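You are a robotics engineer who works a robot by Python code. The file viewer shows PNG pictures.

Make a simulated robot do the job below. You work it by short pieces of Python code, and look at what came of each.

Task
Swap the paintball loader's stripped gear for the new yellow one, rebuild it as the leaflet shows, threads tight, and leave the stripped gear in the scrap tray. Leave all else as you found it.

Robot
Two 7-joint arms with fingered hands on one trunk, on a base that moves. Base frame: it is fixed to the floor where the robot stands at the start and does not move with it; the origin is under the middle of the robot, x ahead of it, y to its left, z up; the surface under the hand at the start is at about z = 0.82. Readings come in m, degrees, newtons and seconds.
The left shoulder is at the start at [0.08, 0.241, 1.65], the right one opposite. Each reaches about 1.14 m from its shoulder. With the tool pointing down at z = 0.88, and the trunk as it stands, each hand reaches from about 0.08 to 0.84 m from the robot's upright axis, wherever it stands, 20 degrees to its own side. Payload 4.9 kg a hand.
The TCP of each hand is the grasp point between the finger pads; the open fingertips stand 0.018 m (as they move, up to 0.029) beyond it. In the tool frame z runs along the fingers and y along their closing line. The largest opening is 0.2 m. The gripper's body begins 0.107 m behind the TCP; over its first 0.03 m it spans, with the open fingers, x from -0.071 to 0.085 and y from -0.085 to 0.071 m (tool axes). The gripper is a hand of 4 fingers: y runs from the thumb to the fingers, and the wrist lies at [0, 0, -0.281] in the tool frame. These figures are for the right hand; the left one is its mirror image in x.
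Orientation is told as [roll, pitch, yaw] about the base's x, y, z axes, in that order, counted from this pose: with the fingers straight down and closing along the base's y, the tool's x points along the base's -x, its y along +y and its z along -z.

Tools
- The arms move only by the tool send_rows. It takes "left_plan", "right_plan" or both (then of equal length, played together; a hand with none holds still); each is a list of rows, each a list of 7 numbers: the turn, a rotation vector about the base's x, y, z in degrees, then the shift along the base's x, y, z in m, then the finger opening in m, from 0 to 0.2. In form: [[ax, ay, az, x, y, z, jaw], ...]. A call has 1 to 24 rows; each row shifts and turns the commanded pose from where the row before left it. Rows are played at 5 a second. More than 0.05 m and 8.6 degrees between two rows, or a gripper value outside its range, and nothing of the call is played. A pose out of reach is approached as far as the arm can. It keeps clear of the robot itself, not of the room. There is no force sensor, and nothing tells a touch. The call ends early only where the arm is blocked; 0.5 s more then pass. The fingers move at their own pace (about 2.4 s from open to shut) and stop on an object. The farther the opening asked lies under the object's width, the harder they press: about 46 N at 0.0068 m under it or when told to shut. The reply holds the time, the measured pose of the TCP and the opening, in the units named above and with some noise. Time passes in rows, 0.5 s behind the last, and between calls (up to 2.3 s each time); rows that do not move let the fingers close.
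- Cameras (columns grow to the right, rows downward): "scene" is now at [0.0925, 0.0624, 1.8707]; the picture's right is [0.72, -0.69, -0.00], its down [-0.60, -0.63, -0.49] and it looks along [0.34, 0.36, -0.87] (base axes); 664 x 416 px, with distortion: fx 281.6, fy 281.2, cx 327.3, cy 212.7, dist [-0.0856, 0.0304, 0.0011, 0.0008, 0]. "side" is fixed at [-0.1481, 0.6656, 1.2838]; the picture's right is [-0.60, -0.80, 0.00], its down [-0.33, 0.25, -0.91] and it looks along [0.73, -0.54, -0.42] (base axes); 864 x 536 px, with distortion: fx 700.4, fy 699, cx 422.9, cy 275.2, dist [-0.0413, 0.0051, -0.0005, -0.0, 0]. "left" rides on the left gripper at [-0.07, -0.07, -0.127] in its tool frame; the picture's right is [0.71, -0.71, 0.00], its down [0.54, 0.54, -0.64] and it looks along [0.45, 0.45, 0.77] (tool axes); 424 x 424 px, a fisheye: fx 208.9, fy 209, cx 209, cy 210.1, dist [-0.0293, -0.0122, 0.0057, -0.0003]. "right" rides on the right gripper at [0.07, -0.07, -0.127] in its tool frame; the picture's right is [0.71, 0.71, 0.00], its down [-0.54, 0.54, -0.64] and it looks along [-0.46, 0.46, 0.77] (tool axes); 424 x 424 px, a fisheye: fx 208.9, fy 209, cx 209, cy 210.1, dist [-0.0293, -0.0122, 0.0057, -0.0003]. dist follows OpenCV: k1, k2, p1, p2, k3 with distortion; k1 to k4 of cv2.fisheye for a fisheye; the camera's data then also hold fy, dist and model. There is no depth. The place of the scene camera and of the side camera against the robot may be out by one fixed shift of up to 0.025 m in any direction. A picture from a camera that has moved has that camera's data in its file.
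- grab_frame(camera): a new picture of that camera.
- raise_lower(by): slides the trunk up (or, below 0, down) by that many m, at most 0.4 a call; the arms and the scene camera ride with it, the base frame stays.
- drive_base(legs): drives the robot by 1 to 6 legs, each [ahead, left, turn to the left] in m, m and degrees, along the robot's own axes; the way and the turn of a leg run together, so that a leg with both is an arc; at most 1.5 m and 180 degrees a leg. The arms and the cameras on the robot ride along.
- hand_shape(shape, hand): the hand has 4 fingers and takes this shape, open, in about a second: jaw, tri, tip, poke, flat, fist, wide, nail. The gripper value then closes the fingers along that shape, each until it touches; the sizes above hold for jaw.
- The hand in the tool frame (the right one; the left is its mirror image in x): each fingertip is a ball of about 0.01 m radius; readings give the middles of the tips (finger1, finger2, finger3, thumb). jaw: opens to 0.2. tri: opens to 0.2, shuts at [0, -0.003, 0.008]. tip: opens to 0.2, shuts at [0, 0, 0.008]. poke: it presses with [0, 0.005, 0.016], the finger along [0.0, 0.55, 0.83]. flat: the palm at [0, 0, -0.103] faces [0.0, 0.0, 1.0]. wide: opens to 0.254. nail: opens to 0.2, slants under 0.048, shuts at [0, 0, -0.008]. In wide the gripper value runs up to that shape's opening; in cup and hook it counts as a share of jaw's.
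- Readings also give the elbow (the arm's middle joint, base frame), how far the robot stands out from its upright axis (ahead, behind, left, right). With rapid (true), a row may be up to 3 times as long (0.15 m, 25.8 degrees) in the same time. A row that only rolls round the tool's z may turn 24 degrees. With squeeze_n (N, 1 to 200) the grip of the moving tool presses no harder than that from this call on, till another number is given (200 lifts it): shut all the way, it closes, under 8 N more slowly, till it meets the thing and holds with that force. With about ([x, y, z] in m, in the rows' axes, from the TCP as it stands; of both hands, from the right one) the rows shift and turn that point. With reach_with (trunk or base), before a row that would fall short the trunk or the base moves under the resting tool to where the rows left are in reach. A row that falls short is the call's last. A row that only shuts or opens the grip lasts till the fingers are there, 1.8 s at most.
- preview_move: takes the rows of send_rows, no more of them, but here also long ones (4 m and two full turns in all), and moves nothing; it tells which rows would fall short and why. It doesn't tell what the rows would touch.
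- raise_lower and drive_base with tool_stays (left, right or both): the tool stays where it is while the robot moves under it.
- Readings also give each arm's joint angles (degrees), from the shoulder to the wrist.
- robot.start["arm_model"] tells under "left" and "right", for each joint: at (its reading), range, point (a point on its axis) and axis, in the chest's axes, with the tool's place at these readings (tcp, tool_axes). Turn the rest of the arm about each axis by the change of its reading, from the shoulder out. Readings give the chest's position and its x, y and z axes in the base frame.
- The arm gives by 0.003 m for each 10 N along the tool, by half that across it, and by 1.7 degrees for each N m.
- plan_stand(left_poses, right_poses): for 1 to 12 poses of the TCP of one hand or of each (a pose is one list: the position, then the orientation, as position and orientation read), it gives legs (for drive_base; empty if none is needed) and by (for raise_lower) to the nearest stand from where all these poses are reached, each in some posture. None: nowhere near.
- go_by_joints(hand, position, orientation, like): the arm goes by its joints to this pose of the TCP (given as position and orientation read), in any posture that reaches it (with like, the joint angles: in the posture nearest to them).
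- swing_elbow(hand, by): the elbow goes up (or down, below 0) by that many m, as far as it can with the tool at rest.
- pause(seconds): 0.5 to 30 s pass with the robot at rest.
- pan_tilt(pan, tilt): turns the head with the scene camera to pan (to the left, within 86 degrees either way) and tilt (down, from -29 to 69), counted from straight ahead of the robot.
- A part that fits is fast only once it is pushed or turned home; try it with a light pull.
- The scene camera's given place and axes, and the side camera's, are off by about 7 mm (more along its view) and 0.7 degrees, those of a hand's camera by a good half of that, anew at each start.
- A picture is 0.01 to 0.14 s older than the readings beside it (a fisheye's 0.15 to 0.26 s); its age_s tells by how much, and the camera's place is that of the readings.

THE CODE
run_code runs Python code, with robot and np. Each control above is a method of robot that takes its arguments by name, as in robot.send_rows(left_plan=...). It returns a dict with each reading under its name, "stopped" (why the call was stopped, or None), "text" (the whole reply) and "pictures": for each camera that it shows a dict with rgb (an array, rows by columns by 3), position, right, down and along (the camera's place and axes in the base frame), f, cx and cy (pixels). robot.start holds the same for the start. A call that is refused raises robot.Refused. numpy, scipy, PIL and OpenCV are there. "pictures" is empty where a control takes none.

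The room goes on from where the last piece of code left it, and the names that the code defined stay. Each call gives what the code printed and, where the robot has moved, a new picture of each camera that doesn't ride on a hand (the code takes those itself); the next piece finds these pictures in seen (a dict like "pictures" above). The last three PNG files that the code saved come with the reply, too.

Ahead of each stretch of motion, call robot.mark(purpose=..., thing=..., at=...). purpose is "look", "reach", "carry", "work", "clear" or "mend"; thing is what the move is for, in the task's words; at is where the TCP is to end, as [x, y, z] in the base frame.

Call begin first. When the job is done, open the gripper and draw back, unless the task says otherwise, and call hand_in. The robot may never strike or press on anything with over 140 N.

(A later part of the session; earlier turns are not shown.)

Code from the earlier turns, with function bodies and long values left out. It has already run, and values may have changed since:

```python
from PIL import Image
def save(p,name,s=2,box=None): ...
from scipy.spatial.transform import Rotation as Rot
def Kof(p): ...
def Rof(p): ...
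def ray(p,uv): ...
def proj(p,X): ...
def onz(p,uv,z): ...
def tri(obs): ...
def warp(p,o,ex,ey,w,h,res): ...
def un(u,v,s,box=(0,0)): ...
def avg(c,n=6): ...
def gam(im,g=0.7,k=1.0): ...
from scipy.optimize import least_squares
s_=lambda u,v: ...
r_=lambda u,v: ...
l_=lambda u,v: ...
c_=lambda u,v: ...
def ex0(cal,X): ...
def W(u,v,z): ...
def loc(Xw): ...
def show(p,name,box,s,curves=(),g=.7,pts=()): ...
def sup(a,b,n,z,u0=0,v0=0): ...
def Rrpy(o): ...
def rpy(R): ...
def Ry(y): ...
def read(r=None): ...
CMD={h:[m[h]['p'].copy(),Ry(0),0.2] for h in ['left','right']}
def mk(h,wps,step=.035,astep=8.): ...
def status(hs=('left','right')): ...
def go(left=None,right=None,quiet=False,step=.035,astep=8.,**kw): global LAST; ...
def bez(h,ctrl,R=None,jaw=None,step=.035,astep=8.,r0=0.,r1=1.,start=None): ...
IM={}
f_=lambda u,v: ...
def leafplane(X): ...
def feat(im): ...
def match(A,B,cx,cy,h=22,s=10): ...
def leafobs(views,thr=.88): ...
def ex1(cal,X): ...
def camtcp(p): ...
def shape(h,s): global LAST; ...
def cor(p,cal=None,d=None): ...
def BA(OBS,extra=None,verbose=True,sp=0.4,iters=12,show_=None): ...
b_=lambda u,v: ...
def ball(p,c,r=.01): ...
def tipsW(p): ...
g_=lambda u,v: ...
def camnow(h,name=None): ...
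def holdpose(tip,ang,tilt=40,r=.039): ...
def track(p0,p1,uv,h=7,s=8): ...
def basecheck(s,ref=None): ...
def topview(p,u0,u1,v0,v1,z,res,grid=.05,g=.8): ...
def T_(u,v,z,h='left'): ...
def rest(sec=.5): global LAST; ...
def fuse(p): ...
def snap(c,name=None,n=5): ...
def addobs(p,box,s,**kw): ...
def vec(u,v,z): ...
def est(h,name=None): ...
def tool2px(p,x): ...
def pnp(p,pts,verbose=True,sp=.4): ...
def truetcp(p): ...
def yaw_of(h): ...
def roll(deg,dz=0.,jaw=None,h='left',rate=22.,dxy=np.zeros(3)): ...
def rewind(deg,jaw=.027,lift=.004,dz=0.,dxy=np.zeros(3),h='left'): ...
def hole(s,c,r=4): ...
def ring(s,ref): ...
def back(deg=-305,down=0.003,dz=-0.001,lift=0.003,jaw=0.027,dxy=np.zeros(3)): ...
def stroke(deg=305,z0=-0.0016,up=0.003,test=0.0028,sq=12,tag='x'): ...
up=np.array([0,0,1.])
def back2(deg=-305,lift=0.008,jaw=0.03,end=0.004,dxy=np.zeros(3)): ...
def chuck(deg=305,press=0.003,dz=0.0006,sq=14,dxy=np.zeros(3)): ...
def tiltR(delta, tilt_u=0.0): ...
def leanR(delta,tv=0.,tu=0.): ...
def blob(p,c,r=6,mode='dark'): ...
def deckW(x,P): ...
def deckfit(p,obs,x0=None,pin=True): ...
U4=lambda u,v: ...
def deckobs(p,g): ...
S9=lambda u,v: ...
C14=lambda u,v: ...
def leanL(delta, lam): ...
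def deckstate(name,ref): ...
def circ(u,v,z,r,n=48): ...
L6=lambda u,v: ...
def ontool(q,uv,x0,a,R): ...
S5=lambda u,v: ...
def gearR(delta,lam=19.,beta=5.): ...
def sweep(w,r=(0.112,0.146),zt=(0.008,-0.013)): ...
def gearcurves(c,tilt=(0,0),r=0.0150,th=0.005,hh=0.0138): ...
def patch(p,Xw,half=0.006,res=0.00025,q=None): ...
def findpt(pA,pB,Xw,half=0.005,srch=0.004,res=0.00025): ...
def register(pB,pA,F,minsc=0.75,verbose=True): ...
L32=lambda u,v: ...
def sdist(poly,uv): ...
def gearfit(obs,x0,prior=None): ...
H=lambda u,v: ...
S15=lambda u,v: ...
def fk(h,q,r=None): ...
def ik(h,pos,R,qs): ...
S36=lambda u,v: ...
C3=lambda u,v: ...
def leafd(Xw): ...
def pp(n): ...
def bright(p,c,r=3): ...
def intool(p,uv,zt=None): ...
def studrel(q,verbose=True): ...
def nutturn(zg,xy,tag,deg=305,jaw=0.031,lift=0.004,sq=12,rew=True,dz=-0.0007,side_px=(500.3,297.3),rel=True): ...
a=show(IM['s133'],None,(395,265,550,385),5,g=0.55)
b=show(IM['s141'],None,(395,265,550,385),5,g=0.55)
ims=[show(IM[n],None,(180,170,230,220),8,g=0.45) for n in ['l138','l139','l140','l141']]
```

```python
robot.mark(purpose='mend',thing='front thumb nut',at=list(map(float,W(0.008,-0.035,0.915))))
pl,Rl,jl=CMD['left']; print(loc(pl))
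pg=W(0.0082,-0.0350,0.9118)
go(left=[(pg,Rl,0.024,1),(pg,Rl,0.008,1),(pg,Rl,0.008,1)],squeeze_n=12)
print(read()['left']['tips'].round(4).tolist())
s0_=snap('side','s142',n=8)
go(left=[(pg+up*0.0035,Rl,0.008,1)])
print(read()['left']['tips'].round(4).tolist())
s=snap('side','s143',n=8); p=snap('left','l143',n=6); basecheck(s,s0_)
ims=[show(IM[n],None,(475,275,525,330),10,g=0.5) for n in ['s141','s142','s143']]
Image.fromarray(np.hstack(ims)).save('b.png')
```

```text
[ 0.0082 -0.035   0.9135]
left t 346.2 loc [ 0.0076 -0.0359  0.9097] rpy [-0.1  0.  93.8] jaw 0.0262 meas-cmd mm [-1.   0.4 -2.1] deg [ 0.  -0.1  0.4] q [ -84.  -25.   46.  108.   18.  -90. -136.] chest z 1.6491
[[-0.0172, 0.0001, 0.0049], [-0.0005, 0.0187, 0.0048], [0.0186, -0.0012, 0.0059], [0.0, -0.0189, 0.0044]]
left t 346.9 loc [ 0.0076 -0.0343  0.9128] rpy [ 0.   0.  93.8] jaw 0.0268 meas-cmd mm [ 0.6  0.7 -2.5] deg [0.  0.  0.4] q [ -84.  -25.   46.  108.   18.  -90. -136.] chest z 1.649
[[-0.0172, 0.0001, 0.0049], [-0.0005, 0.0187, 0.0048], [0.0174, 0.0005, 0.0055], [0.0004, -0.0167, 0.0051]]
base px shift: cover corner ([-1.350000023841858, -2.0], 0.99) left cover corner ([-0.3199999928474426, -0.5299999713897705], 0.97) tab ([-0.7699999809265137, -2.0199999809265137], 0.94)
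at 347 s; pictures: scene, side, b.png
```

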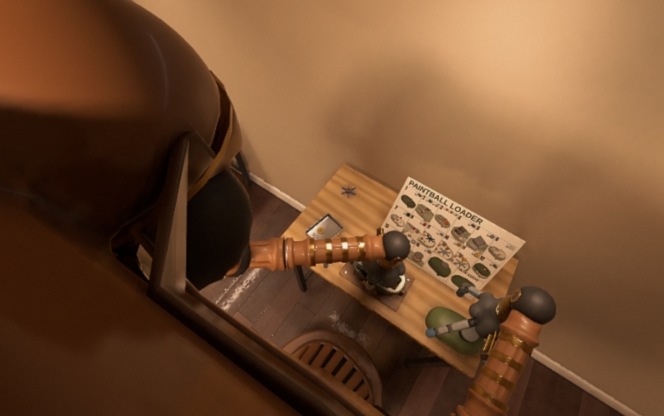

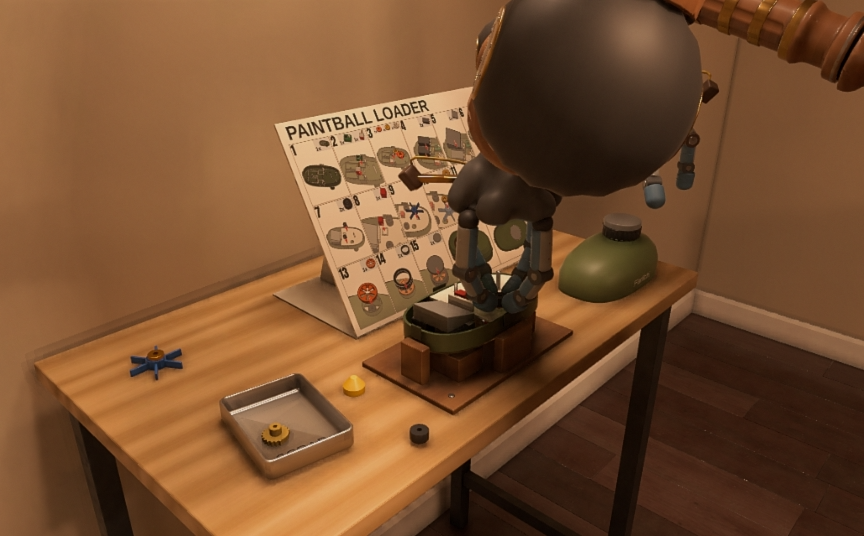

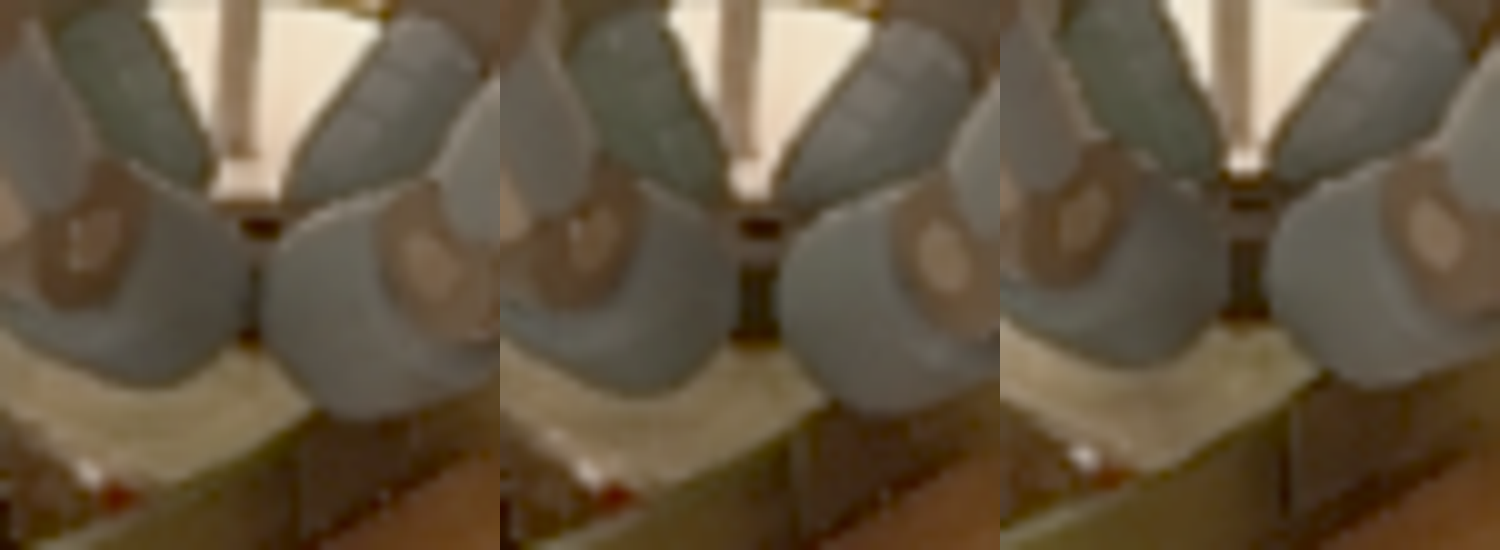

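```python
def tang(t):
    t=np.array(t); r=np.linalg.norm(t[:,:2],axis=1)
    return (np.array([-t[0,1],-t[1,0],t[2,1],t[3,0]])*1e3).round(1),(r*1e3).round(1),(t[:,2]*1e3).round(1)
for n in ['l31','l33','l34','l35','l36','l37','l38','l61','l62','l63','l64','l65','l66','l68','l136','l137','l138','l139','l140','l141','l143']:
    p=IM[n]; print(n,*tang(p['rd']['tips']),'jaw %.4f'%p['rd']['jaw'],'z %.4f'%camtcp(p)[0][2],'lag %.2f'%Rot.from_matrix(camtcp(p)[1]@p['cmd'][1].T).as_rotvec(degrees=True)[2])
def prof(s,x0,x1,y0=290,y1=314):
    return s['rgb'][y0:y1,x0:x1+1].astype(float).sum(2).mean(1).round(0)
for n in ['s60','s61','s62','s66','s68','s137','s138','s139','s140','s141','s142']:
    print(n,prof(IM[n],500,501).astype(int).tolist())
```

```text
l31 [ 4.2  1.5 -0.2  0.1] [12.7  6.4 11.3  9.9] [8.1 3.9 7.1 7. ] jaw 0.0060 z 0.9200 lag -0.03
l33 [-0.4  1.2 -0.3 -0.4] [15.9 15.9 16.4 15.7] [6.4 7.9 6.8 7.3] jaw 0.0160 z 0.9094 lag -0.10
l34 [-0.4  1.2 -0.3 -0.4] [15.9 15.9 16.4 15.7] [6.4 7.9 6.8 7.3] jaw 0.0156 z 0.9102 lag 0.45
l35 [-0.3 -0.9  0.5  0.3] [23.4 22.5 22.9 22.9] [8.1 7.3 8.2 7.9] jaw 0.0272 z 0.9138 lag -0.31
l36 [ 0.8 -0.3 -0.5  0. ] [11.3 11.2 13.3 11.3] [2.8 2.2 3.  1.8] jaw 0.0260 z 0.9152 lag 0.51
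l37 [ 0.2  0.2  0.3 -0.3] [26.7 26.6 26.6 26.9] [8.2 7.7 7.5 7.4] jaw 0.0338 z 0.9112 lag -0.15
l38 [-1.   0.7  0.2  0. ] [12.8 12.8 12.8 10.5] [4.6 3.8 4.  1.8] jaw 0.0234 z 0.9147 lag 0.26
l61 [-0.2 -0.   0.   0.5] [24.8 22.  24.9 24.9] [8.1 7.4 7.8 7.5] jaw 0.0295 z 0.9109 lag 0.21
l62 [ 0.8 -0.3  0.1  0.5] [17.6 17.  17.1 17.6] [4.4 5.7 6.1 5.7] jaw 0.0250 z 0.9094 lag 0.23
l63 [ 0.8 -0.1  0.1 -0.5] [17.6 16.8 17.1 17.3] [4.4 5.6 6.1 4.7] jaw 0.0250 z 0.9106 lag 0.30
l64 [ 0.8 -0.1  0.1 -0.5] [17.6 16.8 17.1 17.3] [4.4 5.6 6.1 4.7] jaw 0.0251 z 0.9116 lag -0.08
l65 [ 0.8 -0.2  0.1 -0.5] [17.6 16.7 17.1 17.3] [4.4 6.2 6.1 4.7] jaw 0.0251 z 0.9137 lag -0.11
l66 [ 0.1  0.5 -0.3  0.5] [22.8 21.6 23.2 23.8] [7.5 6.3 7.3 8. ] jaw 0.0278 z 0.9125 lag -0.22
l68 [-0.2 -0.2  0.4 -0.2] [21.1 20.5 20.6 19.9] [7.2 6.2 7.1 7.2] jaw 0.0268 z 0.9128 lag -0.09
l136 [-0.1 -0.  -0.2 -0.1] [17.  16.  15.5 18.3] [6.1 5.1 5.6 4.9] jaw 0.0255 z 0.9122 lag -0.22
l137 [-0.3 -0.2  0.3  0.5] [17.1 17.1 17.6 16.9] [4.7 5.4 4.5 5. ] jaw 0.0266 z 0.9118 lag -0.04
l138 [-1.  -0.2  0.  -0.3] [19.  18.6 20.5 19. ] [5.2 4.9 5.5 6. ] jaw 0.0296 z 0.9137 lag 0.21
l139 [-0.1  0.3  0.6  0.5] [18.1 20.  20.3 19.5] [5.2 5.3 5.7 6. ] jaw 0.0307 z 0.9115 lag -0.07
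l140 [-1.  -0.9  0.3  0.6] [17.2 20.1 19.5 17.4] [4.1 5.5 4.9 3.9] jaw 0.0315 z 0.9123 lag 0.07
l141 [-2.2  2.8 -0.1 -0.2] [17.4 19.  21.6 18.4] [4.1 4.5 6.2 5.3] jaw 0.0307 z 0.9106 lag -0.04
l143 [-0.1  0.5  0.5  0.4] [17.2 18.7 17.4 16.7] [4.9 4.8 5.5 5.1] jaw 0.0268 z 0.9127 lag 0.38
s60 [35, 48, 57, 52, 46, 40, 41, 43, 41, 42, 44, 46, 46, 46, 36, 28, 16, 14, 17, 28, 57, 96, 110, 144]
s61 [334, 374, 365, 362, 298, 124, 65, 68, 44, 57, 74, 73, 46, 32, 34, 32, 30, 26, 24, 19, 35, 83, 96, 110]
s62 [465, 482, 495, 496, 398, 141, 34, 12, 9, 21, 46, 44, 16, 12, 12, 13, 14, 10, 11, 19, 54, 104, 116, 114]
s66 [456, 440, 452, 442, 260, 65, 42, 8, 16, 65, 68, 45, 22, 19, 25, 22, 17, 19, 18, 40, 80, 92, 104, 128]
s68 [426, 416, 422, 394, 198, 57, 35, 12, 22, 64, 64, 30, 15, 18, 19, 12, 14, 12, 13, 37, 64, 91, 113, 134]
s137 [492, 475, 478, 434, 170, 30, 14, 9, 14, 34, 33, 22, 17, 20, 16, 14, 13, 14, 16, 46, 76, 110, 121, 140]
s138 [451, 448, 451, 414, 172, 58, 28, 7, 26, 56, 52, 22, 13, 14, 14, 12, 12, 10, 15, 57, 82, 104, 116, 140]
s139 [294, 357, 414, 412, 270, 78, 58, 11, 13, 55, 58, 30, 18, 16, 18, 14, 14, 14, 13, 22, 60, 92, 104, 122]
s140 [294, 376, 425, 423, 250, 64, 42, 10, 14, 56, 54, 24, 14, 16, 15, 14, 14, 13, 15, 32, 62, 94, 112, 128]
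s141 [314, 384, 406, 396, 228, 68, 50, 10, 18, 62, 63, 50, 36, 38, 38, 40, 40, 32, 26, 35, 68, 114, 132, 132]
s142 [345, 434, 440, 392, 240, 71, 48, 9, 13, 57, 58, 34, 14, 13, 12, 13, 12, 12, 12, 30, 64, 94, 99, 108]
at 347 s; pictures: none, as the robot has not moved
```

```python
def release(jaw=0.037,zup=0.9205,down=0.):
    pl,Rl,jl=CMD['left']; p1=pl-up*down; pu=p1.copy(); pu[2]=zup
    go(left=([(p1,Rl,jl,1)] if down else [])+[(p1,Rl,jaw,1),(p1+(pu-p1)*0.4,Rl,jaw,1),(pu,Rl,jaw,1)],quiet=True)
    print('released',*tang(read()['left']['tips']))
def nutturn(zg,xy,tag,deg=305,jaw=0.037,zup=0.9205,sq=12,dz=-0.0004,side_px=(500.6,297.5),rel=True,rmin=0.0135):
    pl,Rl,jl=CMD['left']; pg=W(xy[0],xy[1],zg)
    w=roll(deg-8,jaw=jaw,rate=23.5); Rg=Rot.from_rotvec([0,0,deg],degrees=True).as_matrix()@Rl
    w+=[(pg+up*0.003,Rg,0.032,1),(pg,Rg,0.028,1),(pg,Rg,0.008,1),(pg,Rg,0.008,1)]
    go(left=w,squeeze_n=sq,quiet=True)
    t=read()['left']['tips']; r=np.linalg.norm(t[:,:2],axis=1); print('grip',*tang(t)); status(['left'])
    if r.mean()<rmin or r.mean()>0.0195: raise RuntimeError('odd grip')
    go(left=roll(-deg,dz=dz,rate=23.5),quiet=True)
    print('end',*tang(read()['left']['tips'])); status(['left'])
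    if rel: release(jaw,zup)
    s=snap('side','s'+tag,n=8); p=snap('left','l'+tag,n=6); basecheck(s,IM['s141']); print('hole',hole(s,side_px).round(2)); print(prof(s,500,501).astype(int).tolist())
    return s,p
robot.mark(purpose='work',thing='front thumb nut',at=list(map(float,W(0.008,-0.035,0.911))))
release(down=0.004)
s=snap('side','s144',n=8); basecheck(s,IM['s141']); print(hole(s,(500.6,297.3)),prof(s,500,501).astype(int).tolist())
s,p=nutturn(0.9112,(0.0082,-0.0350),'145')
ims=[show(IM[n],None,(480,280,520,320),10,g=0.5) for n in ['s144','s145','s27']]
Image.fromarray(np.hstack(ims)).save('b.png')
```

```text
released [-0.2  0.2  0.1 -0.1] [27.2 28.  27.5 27.1] [7.4 8.4 7.9 8.6]
base px shift: cover corner ([-0.4099999964237213, 0.05999999865889549], 1.0) left cover corner ([-0.09000000357627869, 0.05000000074505806], 0.99) tab ([-0.20999999344348907, 0.09000000357627869], 0.97)
[500.2432 297.3808] [352, 398, 423, 430, 278, 82, 62, 12, 17, 77, 82, 60, 41, 38, 34, 30, 24, 20, 18, 32, 74, 86, 102, 120]
grip [ 0.7 -0.2 -0.9  0.4] [17.1 18.9 17.3 18.5] [6.2 6.7 6.4 5.7]
left t 353.6 loc [ 0.0077 -0.0357  0.9079] rpy [ 0.3  0.2 38.6] jaw 0.0232 meas-cmd mm [-0.8  0.4 -3.3] deg [0.1 0.3 0.2] q [-22. -14.   4. 107.   1. -94. 146.] chest z 1.6498
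end [ 2.2  3.6 12.3  0.4] [11.4 12.6 19.8 18.5] [3.2 3.  4.5 5.7]
left t 356.8 loc [ 0.0022 -0.0373  0.9097] rpy [ 0.4 -0.4 93.3] jaw 0.0223 meas-cmd mm [-3.3  5.5 -1.1] deg [ 0.4  0.4 -0.1] q [ -83.  -24.   46.  108.   17.  -91. -137.] chest z 1.6498
released [ 0.2 -1.2 -0.2 -0.2] [27.7 30.3 28.3 28.4] [8.6 8.8 8.1 8.4]
base px shift: cover corner ([1.649999976158142, 0.5699999928474426], 0.99) left cover corner ([1.0199999809265137, 0.699999988079071], 0.99) tab ([1.2999999523162842, 0.4300000071525574], 0.94)
hole [501.6  298.28]
[313, 372, 413, 422, 379, 172, 63, 56, 16, 41, 75, 76, 48, 36, 34, 30, 24, 22, 20, 20, 32, 80, 101, 123]
at 359 s; pictures: scene, side, b.png
```

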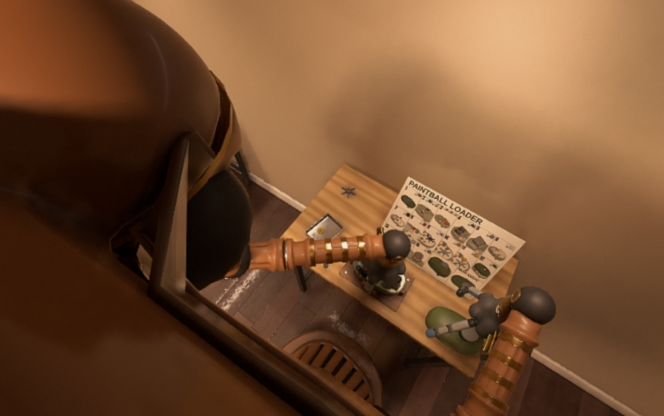

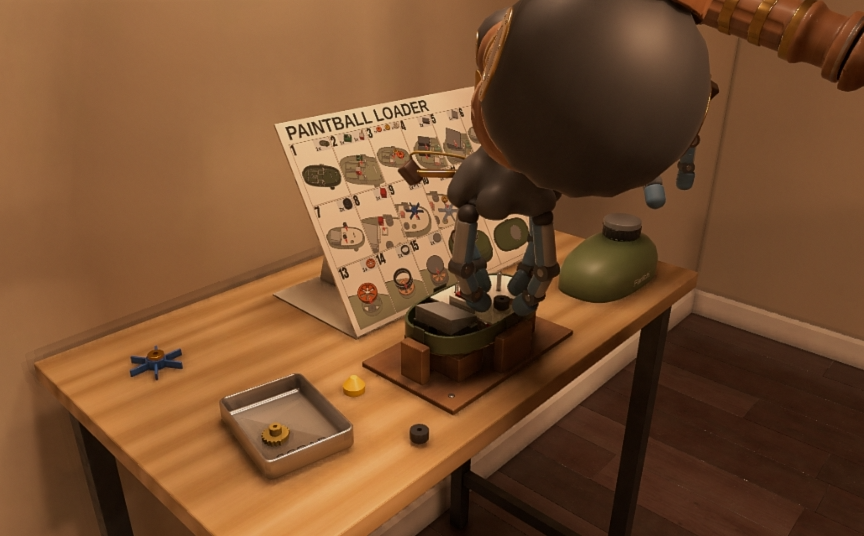

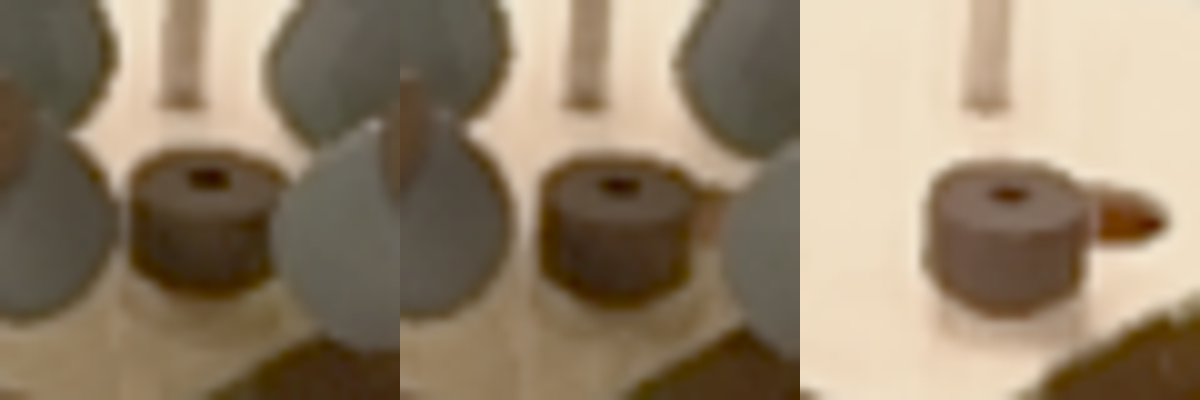

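```python
ref=IM['s27']; cs=cor(ref)
FP={'rampFL':((452,320),0.905),'rampBL':((417,306),0.905),'shaftbase':((498,290),0.888),'shafttop':((498,274),0.912),'tabL':((424,332),0.8925),'tabL2':((415,327),0.8925),'deckBL':((430,297),0.888),'ribB':((450,296),0.900),'tabB':((434,289),0.8925),'rampBR':((441,302),0.893)}
def basefit(s,ref=ref,use=None,verbose=True,FP=FP):
    cs=cor(ref); obs=[]
    for k,(uv,z) in FP.items():
        if use and k not in use: continue
        d,sc=track(ref,s,uv,h=4,s=5)
        if d is not None and sc>0.9: obs.append((k,loc(onz(cs,np.array(uv,float),z)),np.array(uv)+np.array(d),sc))
    def T(x,P):
        c,sn=np.cos(np.radians(x[2])),np.sin(np.radians(x[2])); return W(x[0]+c*P[0]-sn*P[1],x[1]+sn*P[0]+c*P[1],P[2])
    f=lambda x:np.concatenate([proj(cs,T(x,P))-uv for k,P,uv,sc in obs])
    r=least_squares(f,np.zeros(3),x_scale=[.001,.001,1],loss='soft_l1',f_scale=0.2)
    if verbose: print('base d',(r.x[:2]*1e3).round(1),'%.2f'%r.x[2],{o[0]:e.tolist() for o,e in zip(obs,r.fun.reshape(-1,2).round(1))})
    return lambda P:proj(cs,T(r.x,P))
NF0=loc(onz(cs,hole(ref,(500.3,298.9)),0.902)); NB0=loc(onz(cs,hole(ref,(455,281.7)),0.902)); print(NF0,NB0)
for n,c in [('s61',(500.5,298.5)),('s66',(500.5,297.3)),('s68',(501,297.2)),('s138',(500.6,297)),('s139',(500.6,297.2)),('s144',(500.3,297.3)),('s145',(501.6,298.3))]:
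    F=basefit(IM[n]); e=hole(IM[n],c)-F(NF0); print(n,'nut px err',e.round(2),'height mm %.2f'%(-e[1]/(F(NF0)-F(NF0+[0,0,.001]))[1]))
show(IM['l145'],'a.png',(130,100,290,260),5,g=0.55)
show(IM['s145'],'b.png',(395,255,555,375),6,g=0.55)
```

```text
[ 0.0091 -0.0361  0.902 ] [0.0106 0.0362 0.902 ]
base d [3.1 0.7] 1.46 {'rampFL': [0.1, -1.3], 'shaftbase': [-0.2, -0.2], 'tabL': [-0.1, -0.6], 'tabL2': [-0.1, -0.1], 'deckBL': [0.4, 1.3], 'ribB': [-0.4, 0.5], 'tabB': [0.1, 1.7], 'rampBR': [0.1, 0.6]}
s61 nut px err [0.85 0.76] height mm -1.05
base d [-0.9 -0.1] 2.23 {'rampFL': [-0.1, -0.0], 'rampBL': [0.3, -0.0], 'tabL': [-0.3, -0.2], 'tabL2': [0.5, 0.2], 'deckBL': [0.2, -0.1], 'ribB': [-0.1, 0.1], 'tabB': [-0.2, 0.1], 'rampBR': [0.0, -0.1]}
s66 nut px err [ 0.04 -1.37] height mm 1.87
base d [-1.3 -0.7] 1.90 {'rampFL': [-0.5, 0.0], 'rampBL': [0.1, -0.1], 'tabL': [-0.1, -0.0], 'tabL2': [0.4, 0.4], 'deckBL': [-0.0, -0.1], 'ribB': [0.0, -0.0], 'tabB': [-0.2, 0.1], 'rampBR': [0.3, -0.1]}
s68 nut px err [ 0.56 -1.95] height mm 2.67
base d [-1.3 -0. ] 1.89 {'rampFL': [-0.1, -0.0], 'rampBL': [0.1, -0.1], 'tabL': [-0.0, -0.1], 'tabL2': [0.2, 0.1], 'deckBL': [-0.0, 0.2], 'tabB': [0.1, 0.1], 'rampBR': [-0.5, -0.2]}
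s138 nut px err [ 0.46 -2.12] height mm 2.90
base d [-0.2  0. ] -0.01 {'rampFL': [-0.0, 0.1], 'rampBL': [0.1, -0.1], 'tabL': [-0.0, -0.0], 'tabL2': [0.1, -0.0], 'deckBL': [-0.1, 0.2], 'tabB': [0.2, 0.1], 'rampBR': [-1.1, -0.4]}
s139 nut px err [ 0.53 -1.77] height mm 2.43
base d [-0.2  0.1] 0.34 {'rampFL': [-0.2, 0.1], 'rampBL': [0.2, -0.1], 'shaftbase': [0.1, 0.3], 'tabL': [0.0, -0.1], 'tabL2': [0.4, -0.0], 'deckBL': [-0.1, 0.1], 'tabB': [-0.0, 0.1], 'rampBR': [-1.1, -0.4]}
s144 nut px err [-0.08 -1.51] height mm 2.08
base d [ 0.1 -1. ] 1.39 {'rampFL': [-1.2, 0.3], 'rampBL': [0.4, -0.0], 'shaftbase': [0.0, -0.0], 'tabL': [-0.0, -0.1], 'tabL2': [0.2, -0.0], 'deckBL': [0.2, 0.2], 'tabB': [-0.2, 0.1], 'rampBR': [-0.3, -0.2]}
s145 nut px err [ 0.2  -0.58] height mm 0.80
at 359 s; pictures: a.png, b.png
```

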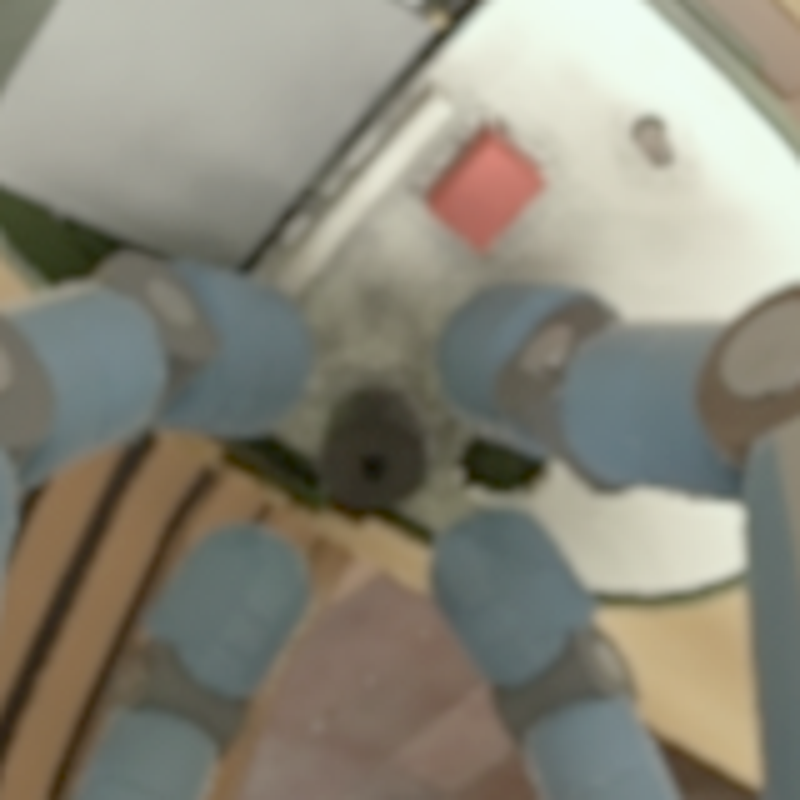

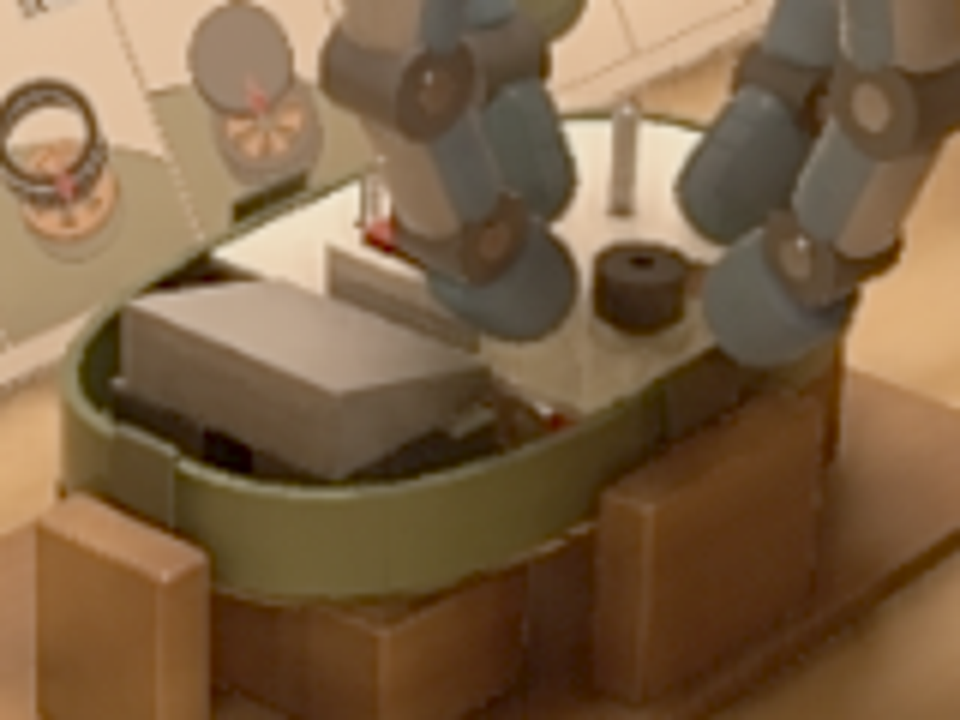

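```python
p=IM['l145']; c=blob(p,un(372,467,5,(130,100)),3); print('nut by hand cam',loc(onz(cor(p),c,0.903)),'tcp',loc(camtcp(p)[0]),'cmd',loc(CMD['left'][0]))
def nutchuck(ztop,xy,tag,deg=305,zup=0.9215,jaw=0.032,press=0.003,rew=True,which='F',rel=True,sq=14):
    pl,Rl,jl=CMD['left']; pg=W(xy[0],xy[1],ztop+0.0130)
    if rew:
        w=roll(deg-8,jaw=jaw,rate=23.5); Rg=Rot.from_rotvec([0,0,deg],degrees=True).as_matrix()@Rl
    else: w=[]; Rg=Rl
    w+=[(pg+up*0.001,Rg,0.026,1),(pg,Rg,0.016,1),(pg,Rg,0.002,1),(pg-up*press,Rg,0.002,1)]
    go(left=w,squeeze_n=sq,quiet=True)
    print('grip',*tang(read()['left']['tips'])); status(['left'])
    tg=tang(read()['left']['tips'])
    if np.abs(tg[0]).max()>3.5 or tg[1].max()>16.5: raise RuntimeError('odd grip')
    go(left=roll(-deg,dz=-0.0006,rate=23.5),quiet=True)
    print('end',*tang(read()['left']['tips'])); status(['left'])
    if rel:
        pl,Rl,jl=CMD['left']; pu=pl.copy(); pu[2]=zup
        go(left=[(pl+(pu-pl)*0.5,Rl,jaw,1),(pu,Rl,jaw,1)],quiet=True); print('released',*tang(read()['left']['tips']))
    return nutlook(tag,which)
def nutlook(tag,which='F'):
    s=snap('side','s'+tag,n=8); p=snap('left','l'+tag,n=6); F=basefit(s,verbose=False); N=NF0 if which=='F' else NB0
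    h=hole(s,F(N+[0,0,0.001])); e=h-F(N); print('hole',h.round(2),'err',e.round(2),'height mm %.2f'%(-e[1]/(F(N)-F(N+[0,0,.001]))[1]),'pred',F(N).round(2))
    return s,p
s,p=nutchuck(0.903,(0.0090,-0.0356),'146')
ims=[show(IM[n],None,(480,280,520,320),10,g=0.5) for n in ['s145','s146','s27']]
Image.fromarray(np.hstack(ims)).save('b.png')
```

```text
nut by hand cam [ 0.0104 -0.0391  0.903 ] tcp [ 0.0086 -0.0353  0.92  ] cmd [ 0.0082 -0.035   0.9205]
grip [-0.1  0.6  0.3  0.7] [15.9 17.1 17.8 17.4] [6.1 6.2 7.2 6. ]
left t 362.9 loc [ 0.0086 -0.0358  0.9134] rpy [ 0.   0.  38.7] jaw 0.0211 meas-cmd mm [-0.3  0.4  0.4] deg [0.  0.  0.3] q [-23. -14.   6. 108.   1. -94. 146.] chest z 1.65
Traceback (most recent call last):
  File "code170", line 22, in <module>
    s,p=nutchuck(0.903,(0.0090,-0.0356),'146')
        ~~~~~~~~^^^^^^^^^^^^^^^^^^^^^^^^^^^^^^
  File "code170", line 11, in nutchuck
    if np.abs(tg[0]).max()>3.5 or tg[1].max()>16.5: raise RuntimeError('odd grip')
                                                    ^^^^^^^^^^^^^^^^^^^^^^^^^^^^^^
RuntimeError: odd grip
at 363 s; pictures: scene, side
```

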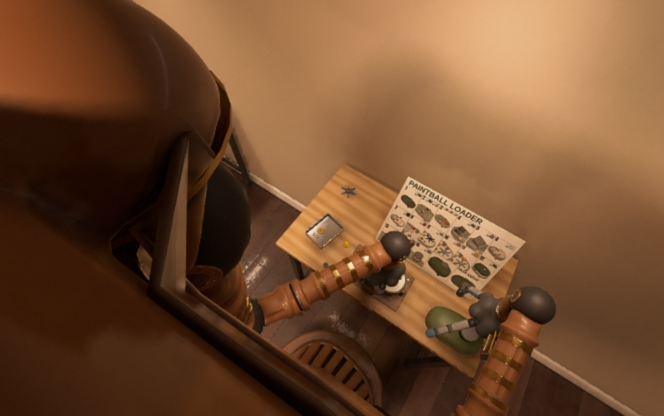

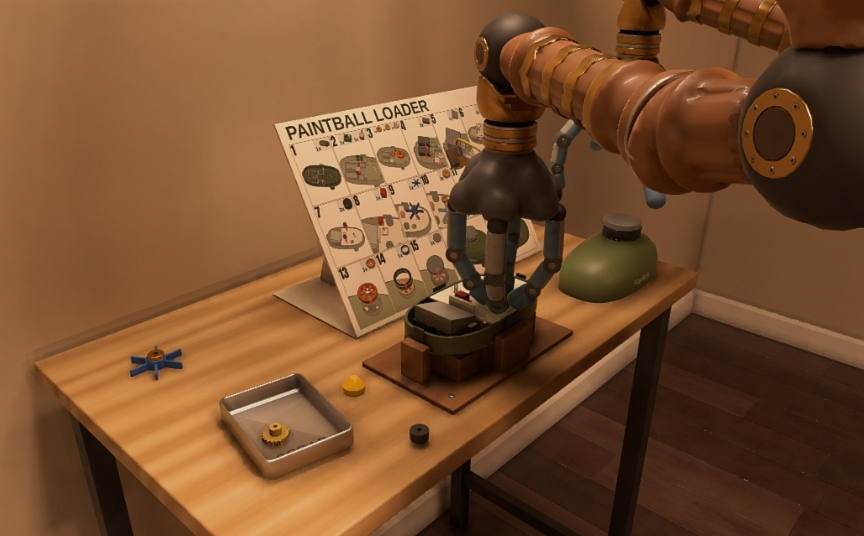

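```python
go(left=roll(-305,dz=-0.0006,rate=23.5),quiet=True,squeeze_n=14)
print('end',*tang(read()['left']['tips'])); status(['left'])
release(0.035,0.9210)
s,p=nutlook('146')
ims=[show(IM[n],None,(480,280,520,320),10,g=0.5) for n in ['s145','s146','s27']]
Image.fromarray(np.hstack(ims)).save('b.png')
ims=[show(IM[n],None,(170,110,280,220),5,g=0.5) for n in ['l145','l146','l29']]
Image.fromarray(np.hstack(ims)).save('a.png')
```

```text
end [-0.1  0.6  0.3  0.7] [15.9 17.1 17.8 17.4] [6.1 6.2 7.2 6. ]
left t 366.1 loc [ 0.0082 -0.0354  0.9129] rpy [ 0.1 -0.2 94. ] jaw 0.0217 meas-cmd mm [0.  0.8 0.5] deg [0.2 0.1 0.6] q [ -82.  -24.   46.  108.   17.  -91. -137.] chest z 1.6483
released [-0.1 -0.5 -0.4  0.5] [27.2 27.6 26.9 26.7] [8.1 9.1 8.5 8.2]
hole [501.16 298.46] err [-0.08 -0.45] height mm 0.62 pred [501.24 298.9 ]
at 368 s; pictures: scene, side, b.png, a.png
```

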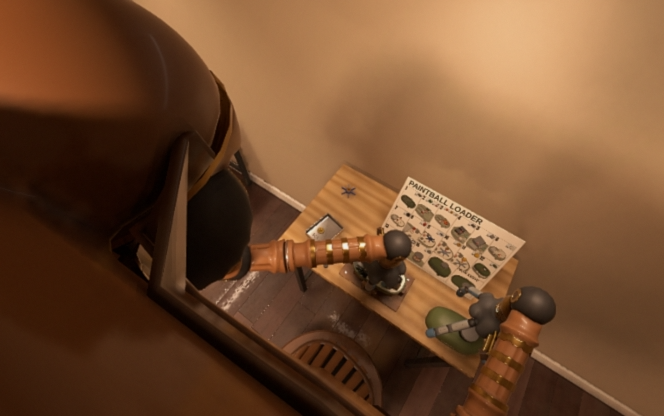

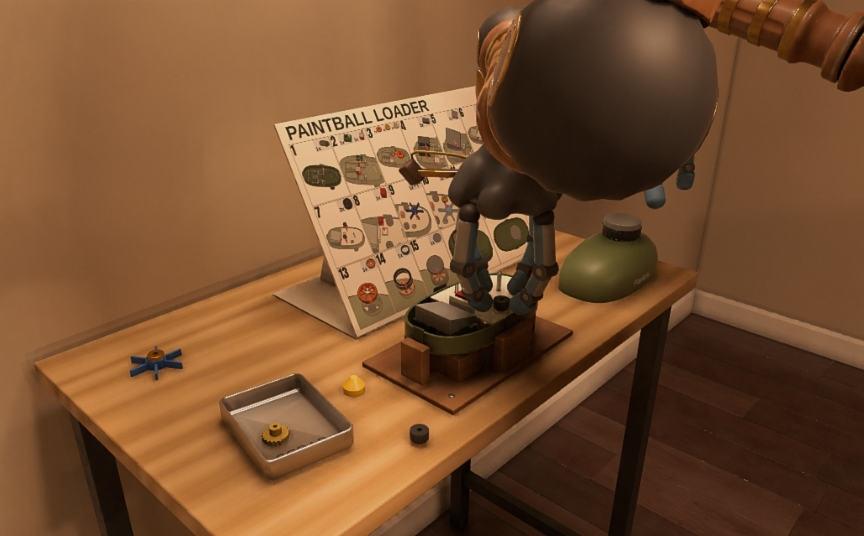

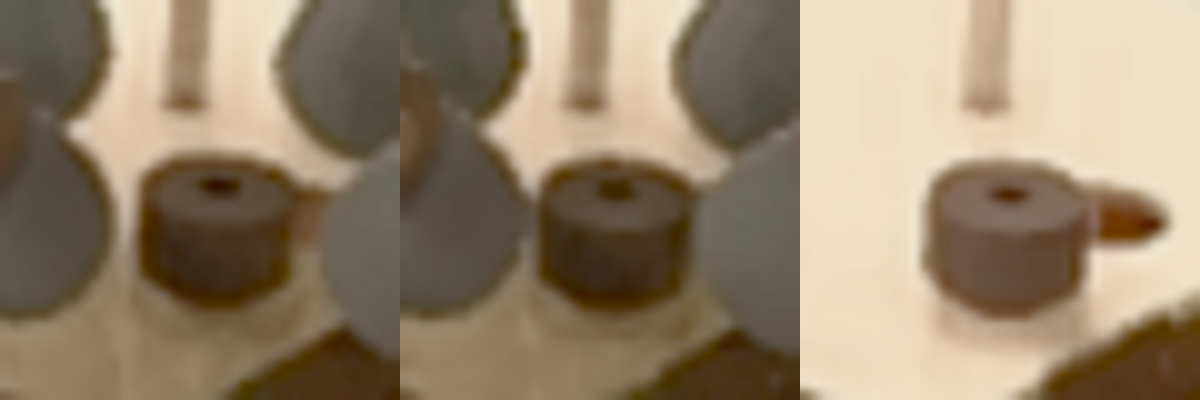

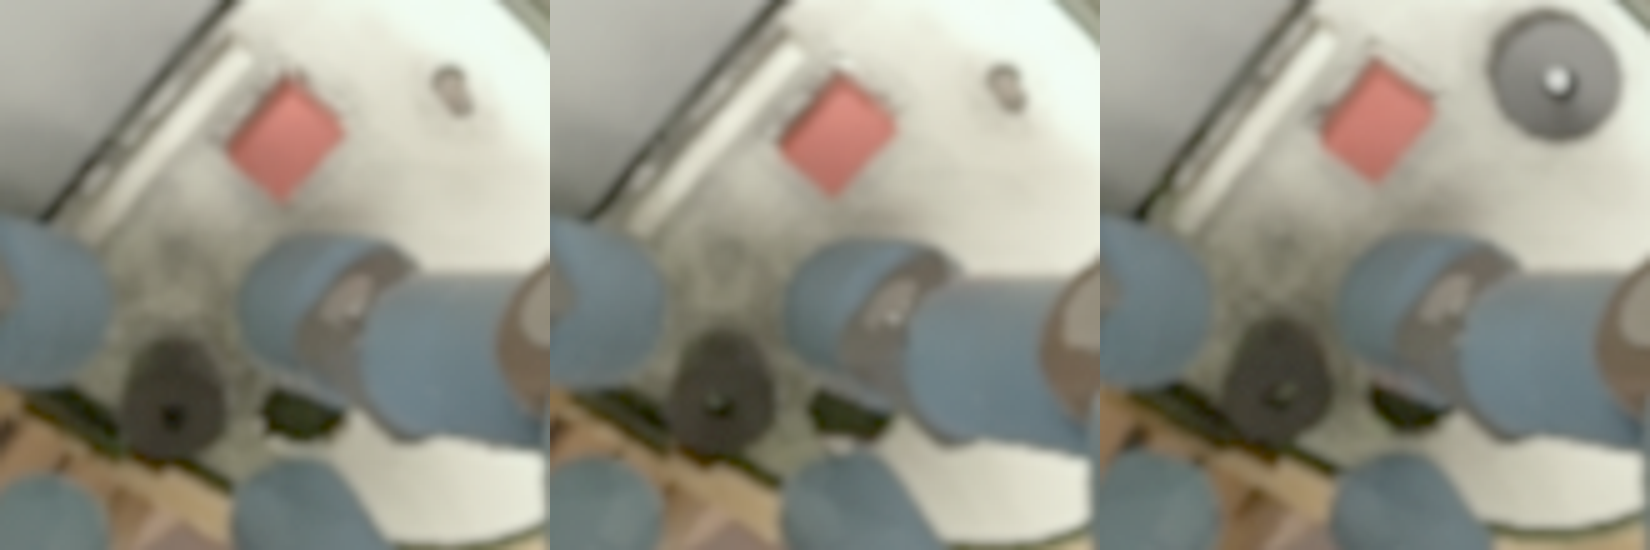

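```python
def regrip(ztop,xy,deg=305,jaw=0.035,press=0.003,sq=14,h0=0.0130):
    pl,Rl,jl=CMD['left']; pg=W(xy[0],xy[1],ztop+h0)
    w=roll(deg-8,jaw=jaw,rate=23.5); Rg=Rot.from_rotvec([0,0,deg],degrees=True).as_matrix()@Rl
    w+=[(pg+up*0.001,Rg,0.027,1),(pg,Rg,0.018,1),(pg,Rg,0.002,1),(pg-up*press,Rg,0.002,1)]
    go(left=w,squeeze_n=sq,quiet=True)
    tg=tang(read()['left']['tips']); print('grip',*tg); status(['left'])
    if np.abs(tg[0]).max()>3.5 or tg[1].max()>20.5: raise RuntimeError('odd grip')
def turnwatch(chunks,dzper=-0.0006/305):
    s0=snap('side',n=4); tot=0
    for c in chunks:
        go(left=roll(-c,dz=dzper*c,rate=23.5),quiet=True); tot+=c
        s=snap('side',n=4); m=read()['left']; d=track(s0,s,(422,331),h=5,s=6); tg=tang(m['tips'])
        print(tot,'tab px',np.round(d[0],2) if d[0] else d,'tips',*tg,'lag %.2f'%Rot.from_matrix(m['R']@CMD['left'][1].T).as_rotvec(degrees=True)[2],loc(m['p']))
        if (d[0] is None or abs(d[0][0])>1.2) or np.abs(tg[0]).max()>2.5: return tot,True
    return tot,False
regrip(0.9025,(0.0090,-0.0356))
print(turnwatch([141,94,70]))
s,p=nutlook('147')
show(s,'b.png',(395,255,555,375),6,g=0.55)
```

```text
grip [-0.4  1.1  0.7 -0.4] [15.2 16.7 17.1 15.9] [7.  8.5 8.4 7.6]
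left t 372.3 loc [ 0.0087 -0.0359  0.915 ] rpy [ 0.2  0.2 38.8] jaw 0.0136 meas-cmd mm [-0.4  0.3  2.5] deg [0.  0.3 0.4] q [-22. -14.   5. 108.   1. -95. 146.] chest z 1.6484
141 tab px [-0.77 -0.27] tips [ 0.5  0.1 -1.5  0.3] [12.2 12.5 12.1 11. ] [5.9 4.3 7.  5.2] lag 0.56 [ 0.0087 -0.0343  0.9173]
235 tab px [-0.68 -0.24] tips [-0.4  0.1 -1.5  0.5] [11.8 12.5 12.1  9.8] [5.4 4.3 7.  4.9] lag 0.46 [ 0.0095 -0.0371  0.9174]
305 tab px [-0.31 -0.03] tips [-5.  -5.2 -2.3  0.5] [12.7 14.  13.4  9.8] [6.5 5.9 6.3 4.9] lag 0.86 [ 0.008  -0.0359  0.9173]
(305, True)
hole [504.72 298.37] err [ 4.21 -0.43] height mm 0.59 pred [500.51 298.8 ]
at 377 s; pictures: scene, side, b.png
```

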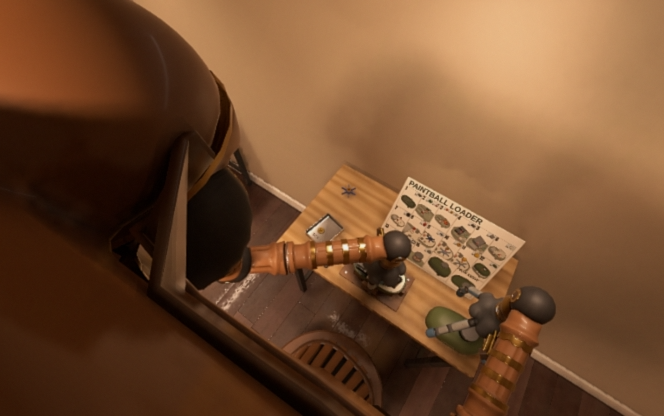

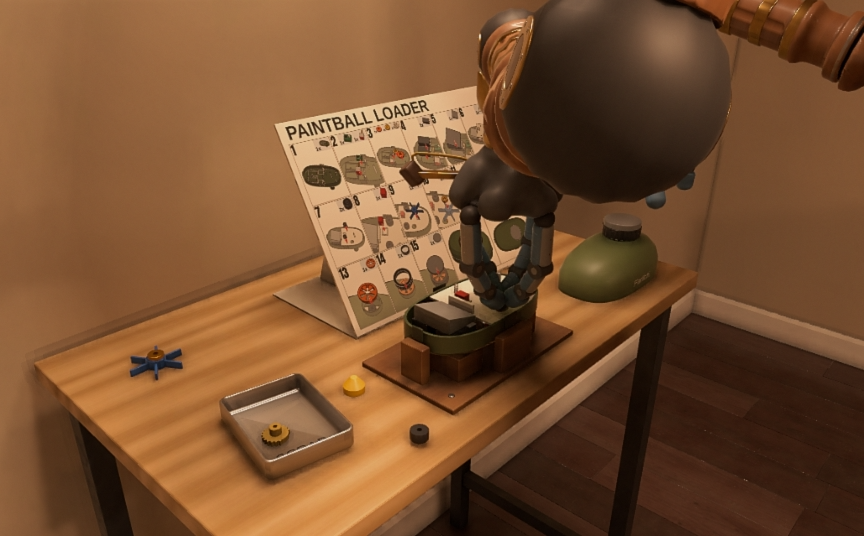

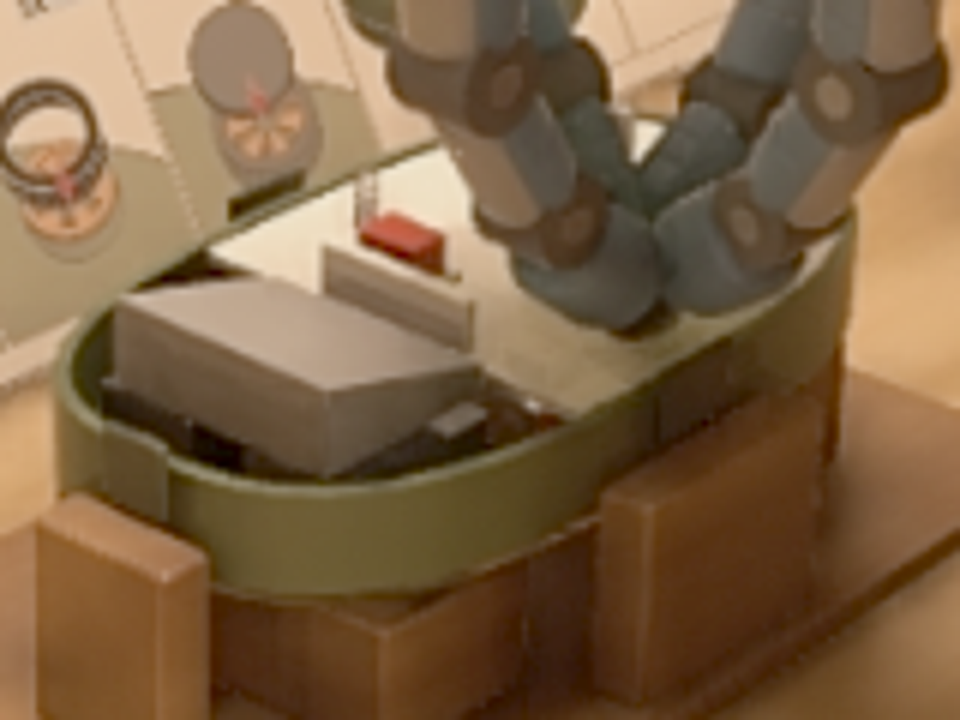

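```python
robot.mark(purpose='clear',thing='front thumb nut',at=list(map(float,W(0.009,-0.0356,0.93))))
pl,Rl,jl=CMD['left']
go(left=[(pl+up*0.005,Rl,0.02,1),(pl+up*0.011,Rl,0.036,1),(pl+up*0.020,Rl,0.036,1)])
s,p=nutlook('148'); basefit(s)
ims=[show(IM[n],None,(480,280,520,320),10,g=0.5) for n in ['s146','s148','s27']]
Image.fromarray(np.hstack(ims)).save('b.png')
ims=[show(IM[n],None,(150,90,280,220),5,g=0.5) for n in ['l148','l28']]
Image.fromarray(np.hstack(ims)).save('a.png')
```

```text
left t 377.9 loc [ 0.0085 -0.0353  0.9313] rpy [ 0.   0.  93.8] jaw 0.0366 meas-cmd mm [ 0.2  0.6 -0.6] deg [0.  0.  0.4] q [ -81.  -23.   46.  110.   16.  -94. -137.] chest z 1.6497
hole [500.18 298.84] err [-0.32  0.09] height mm -0.13 pred [500.5  298.75]
base d [0.  0.1] 0.76 {'rampFL': [-0.5, 0.1], 'rampBL': [0.4, -0.1], 'shaftbase': [0.0, -0.1], 'tabL': [-0.1, -0.2], 'tabL2': [0.7, 0.1], 'deckBL': [0.0, 0.2], 'tabB': [-0.0, 0.2], 'rampBR': [-0.2, -0.1]}
at 378 s; pictures: scene, side, b.png, a.png
```

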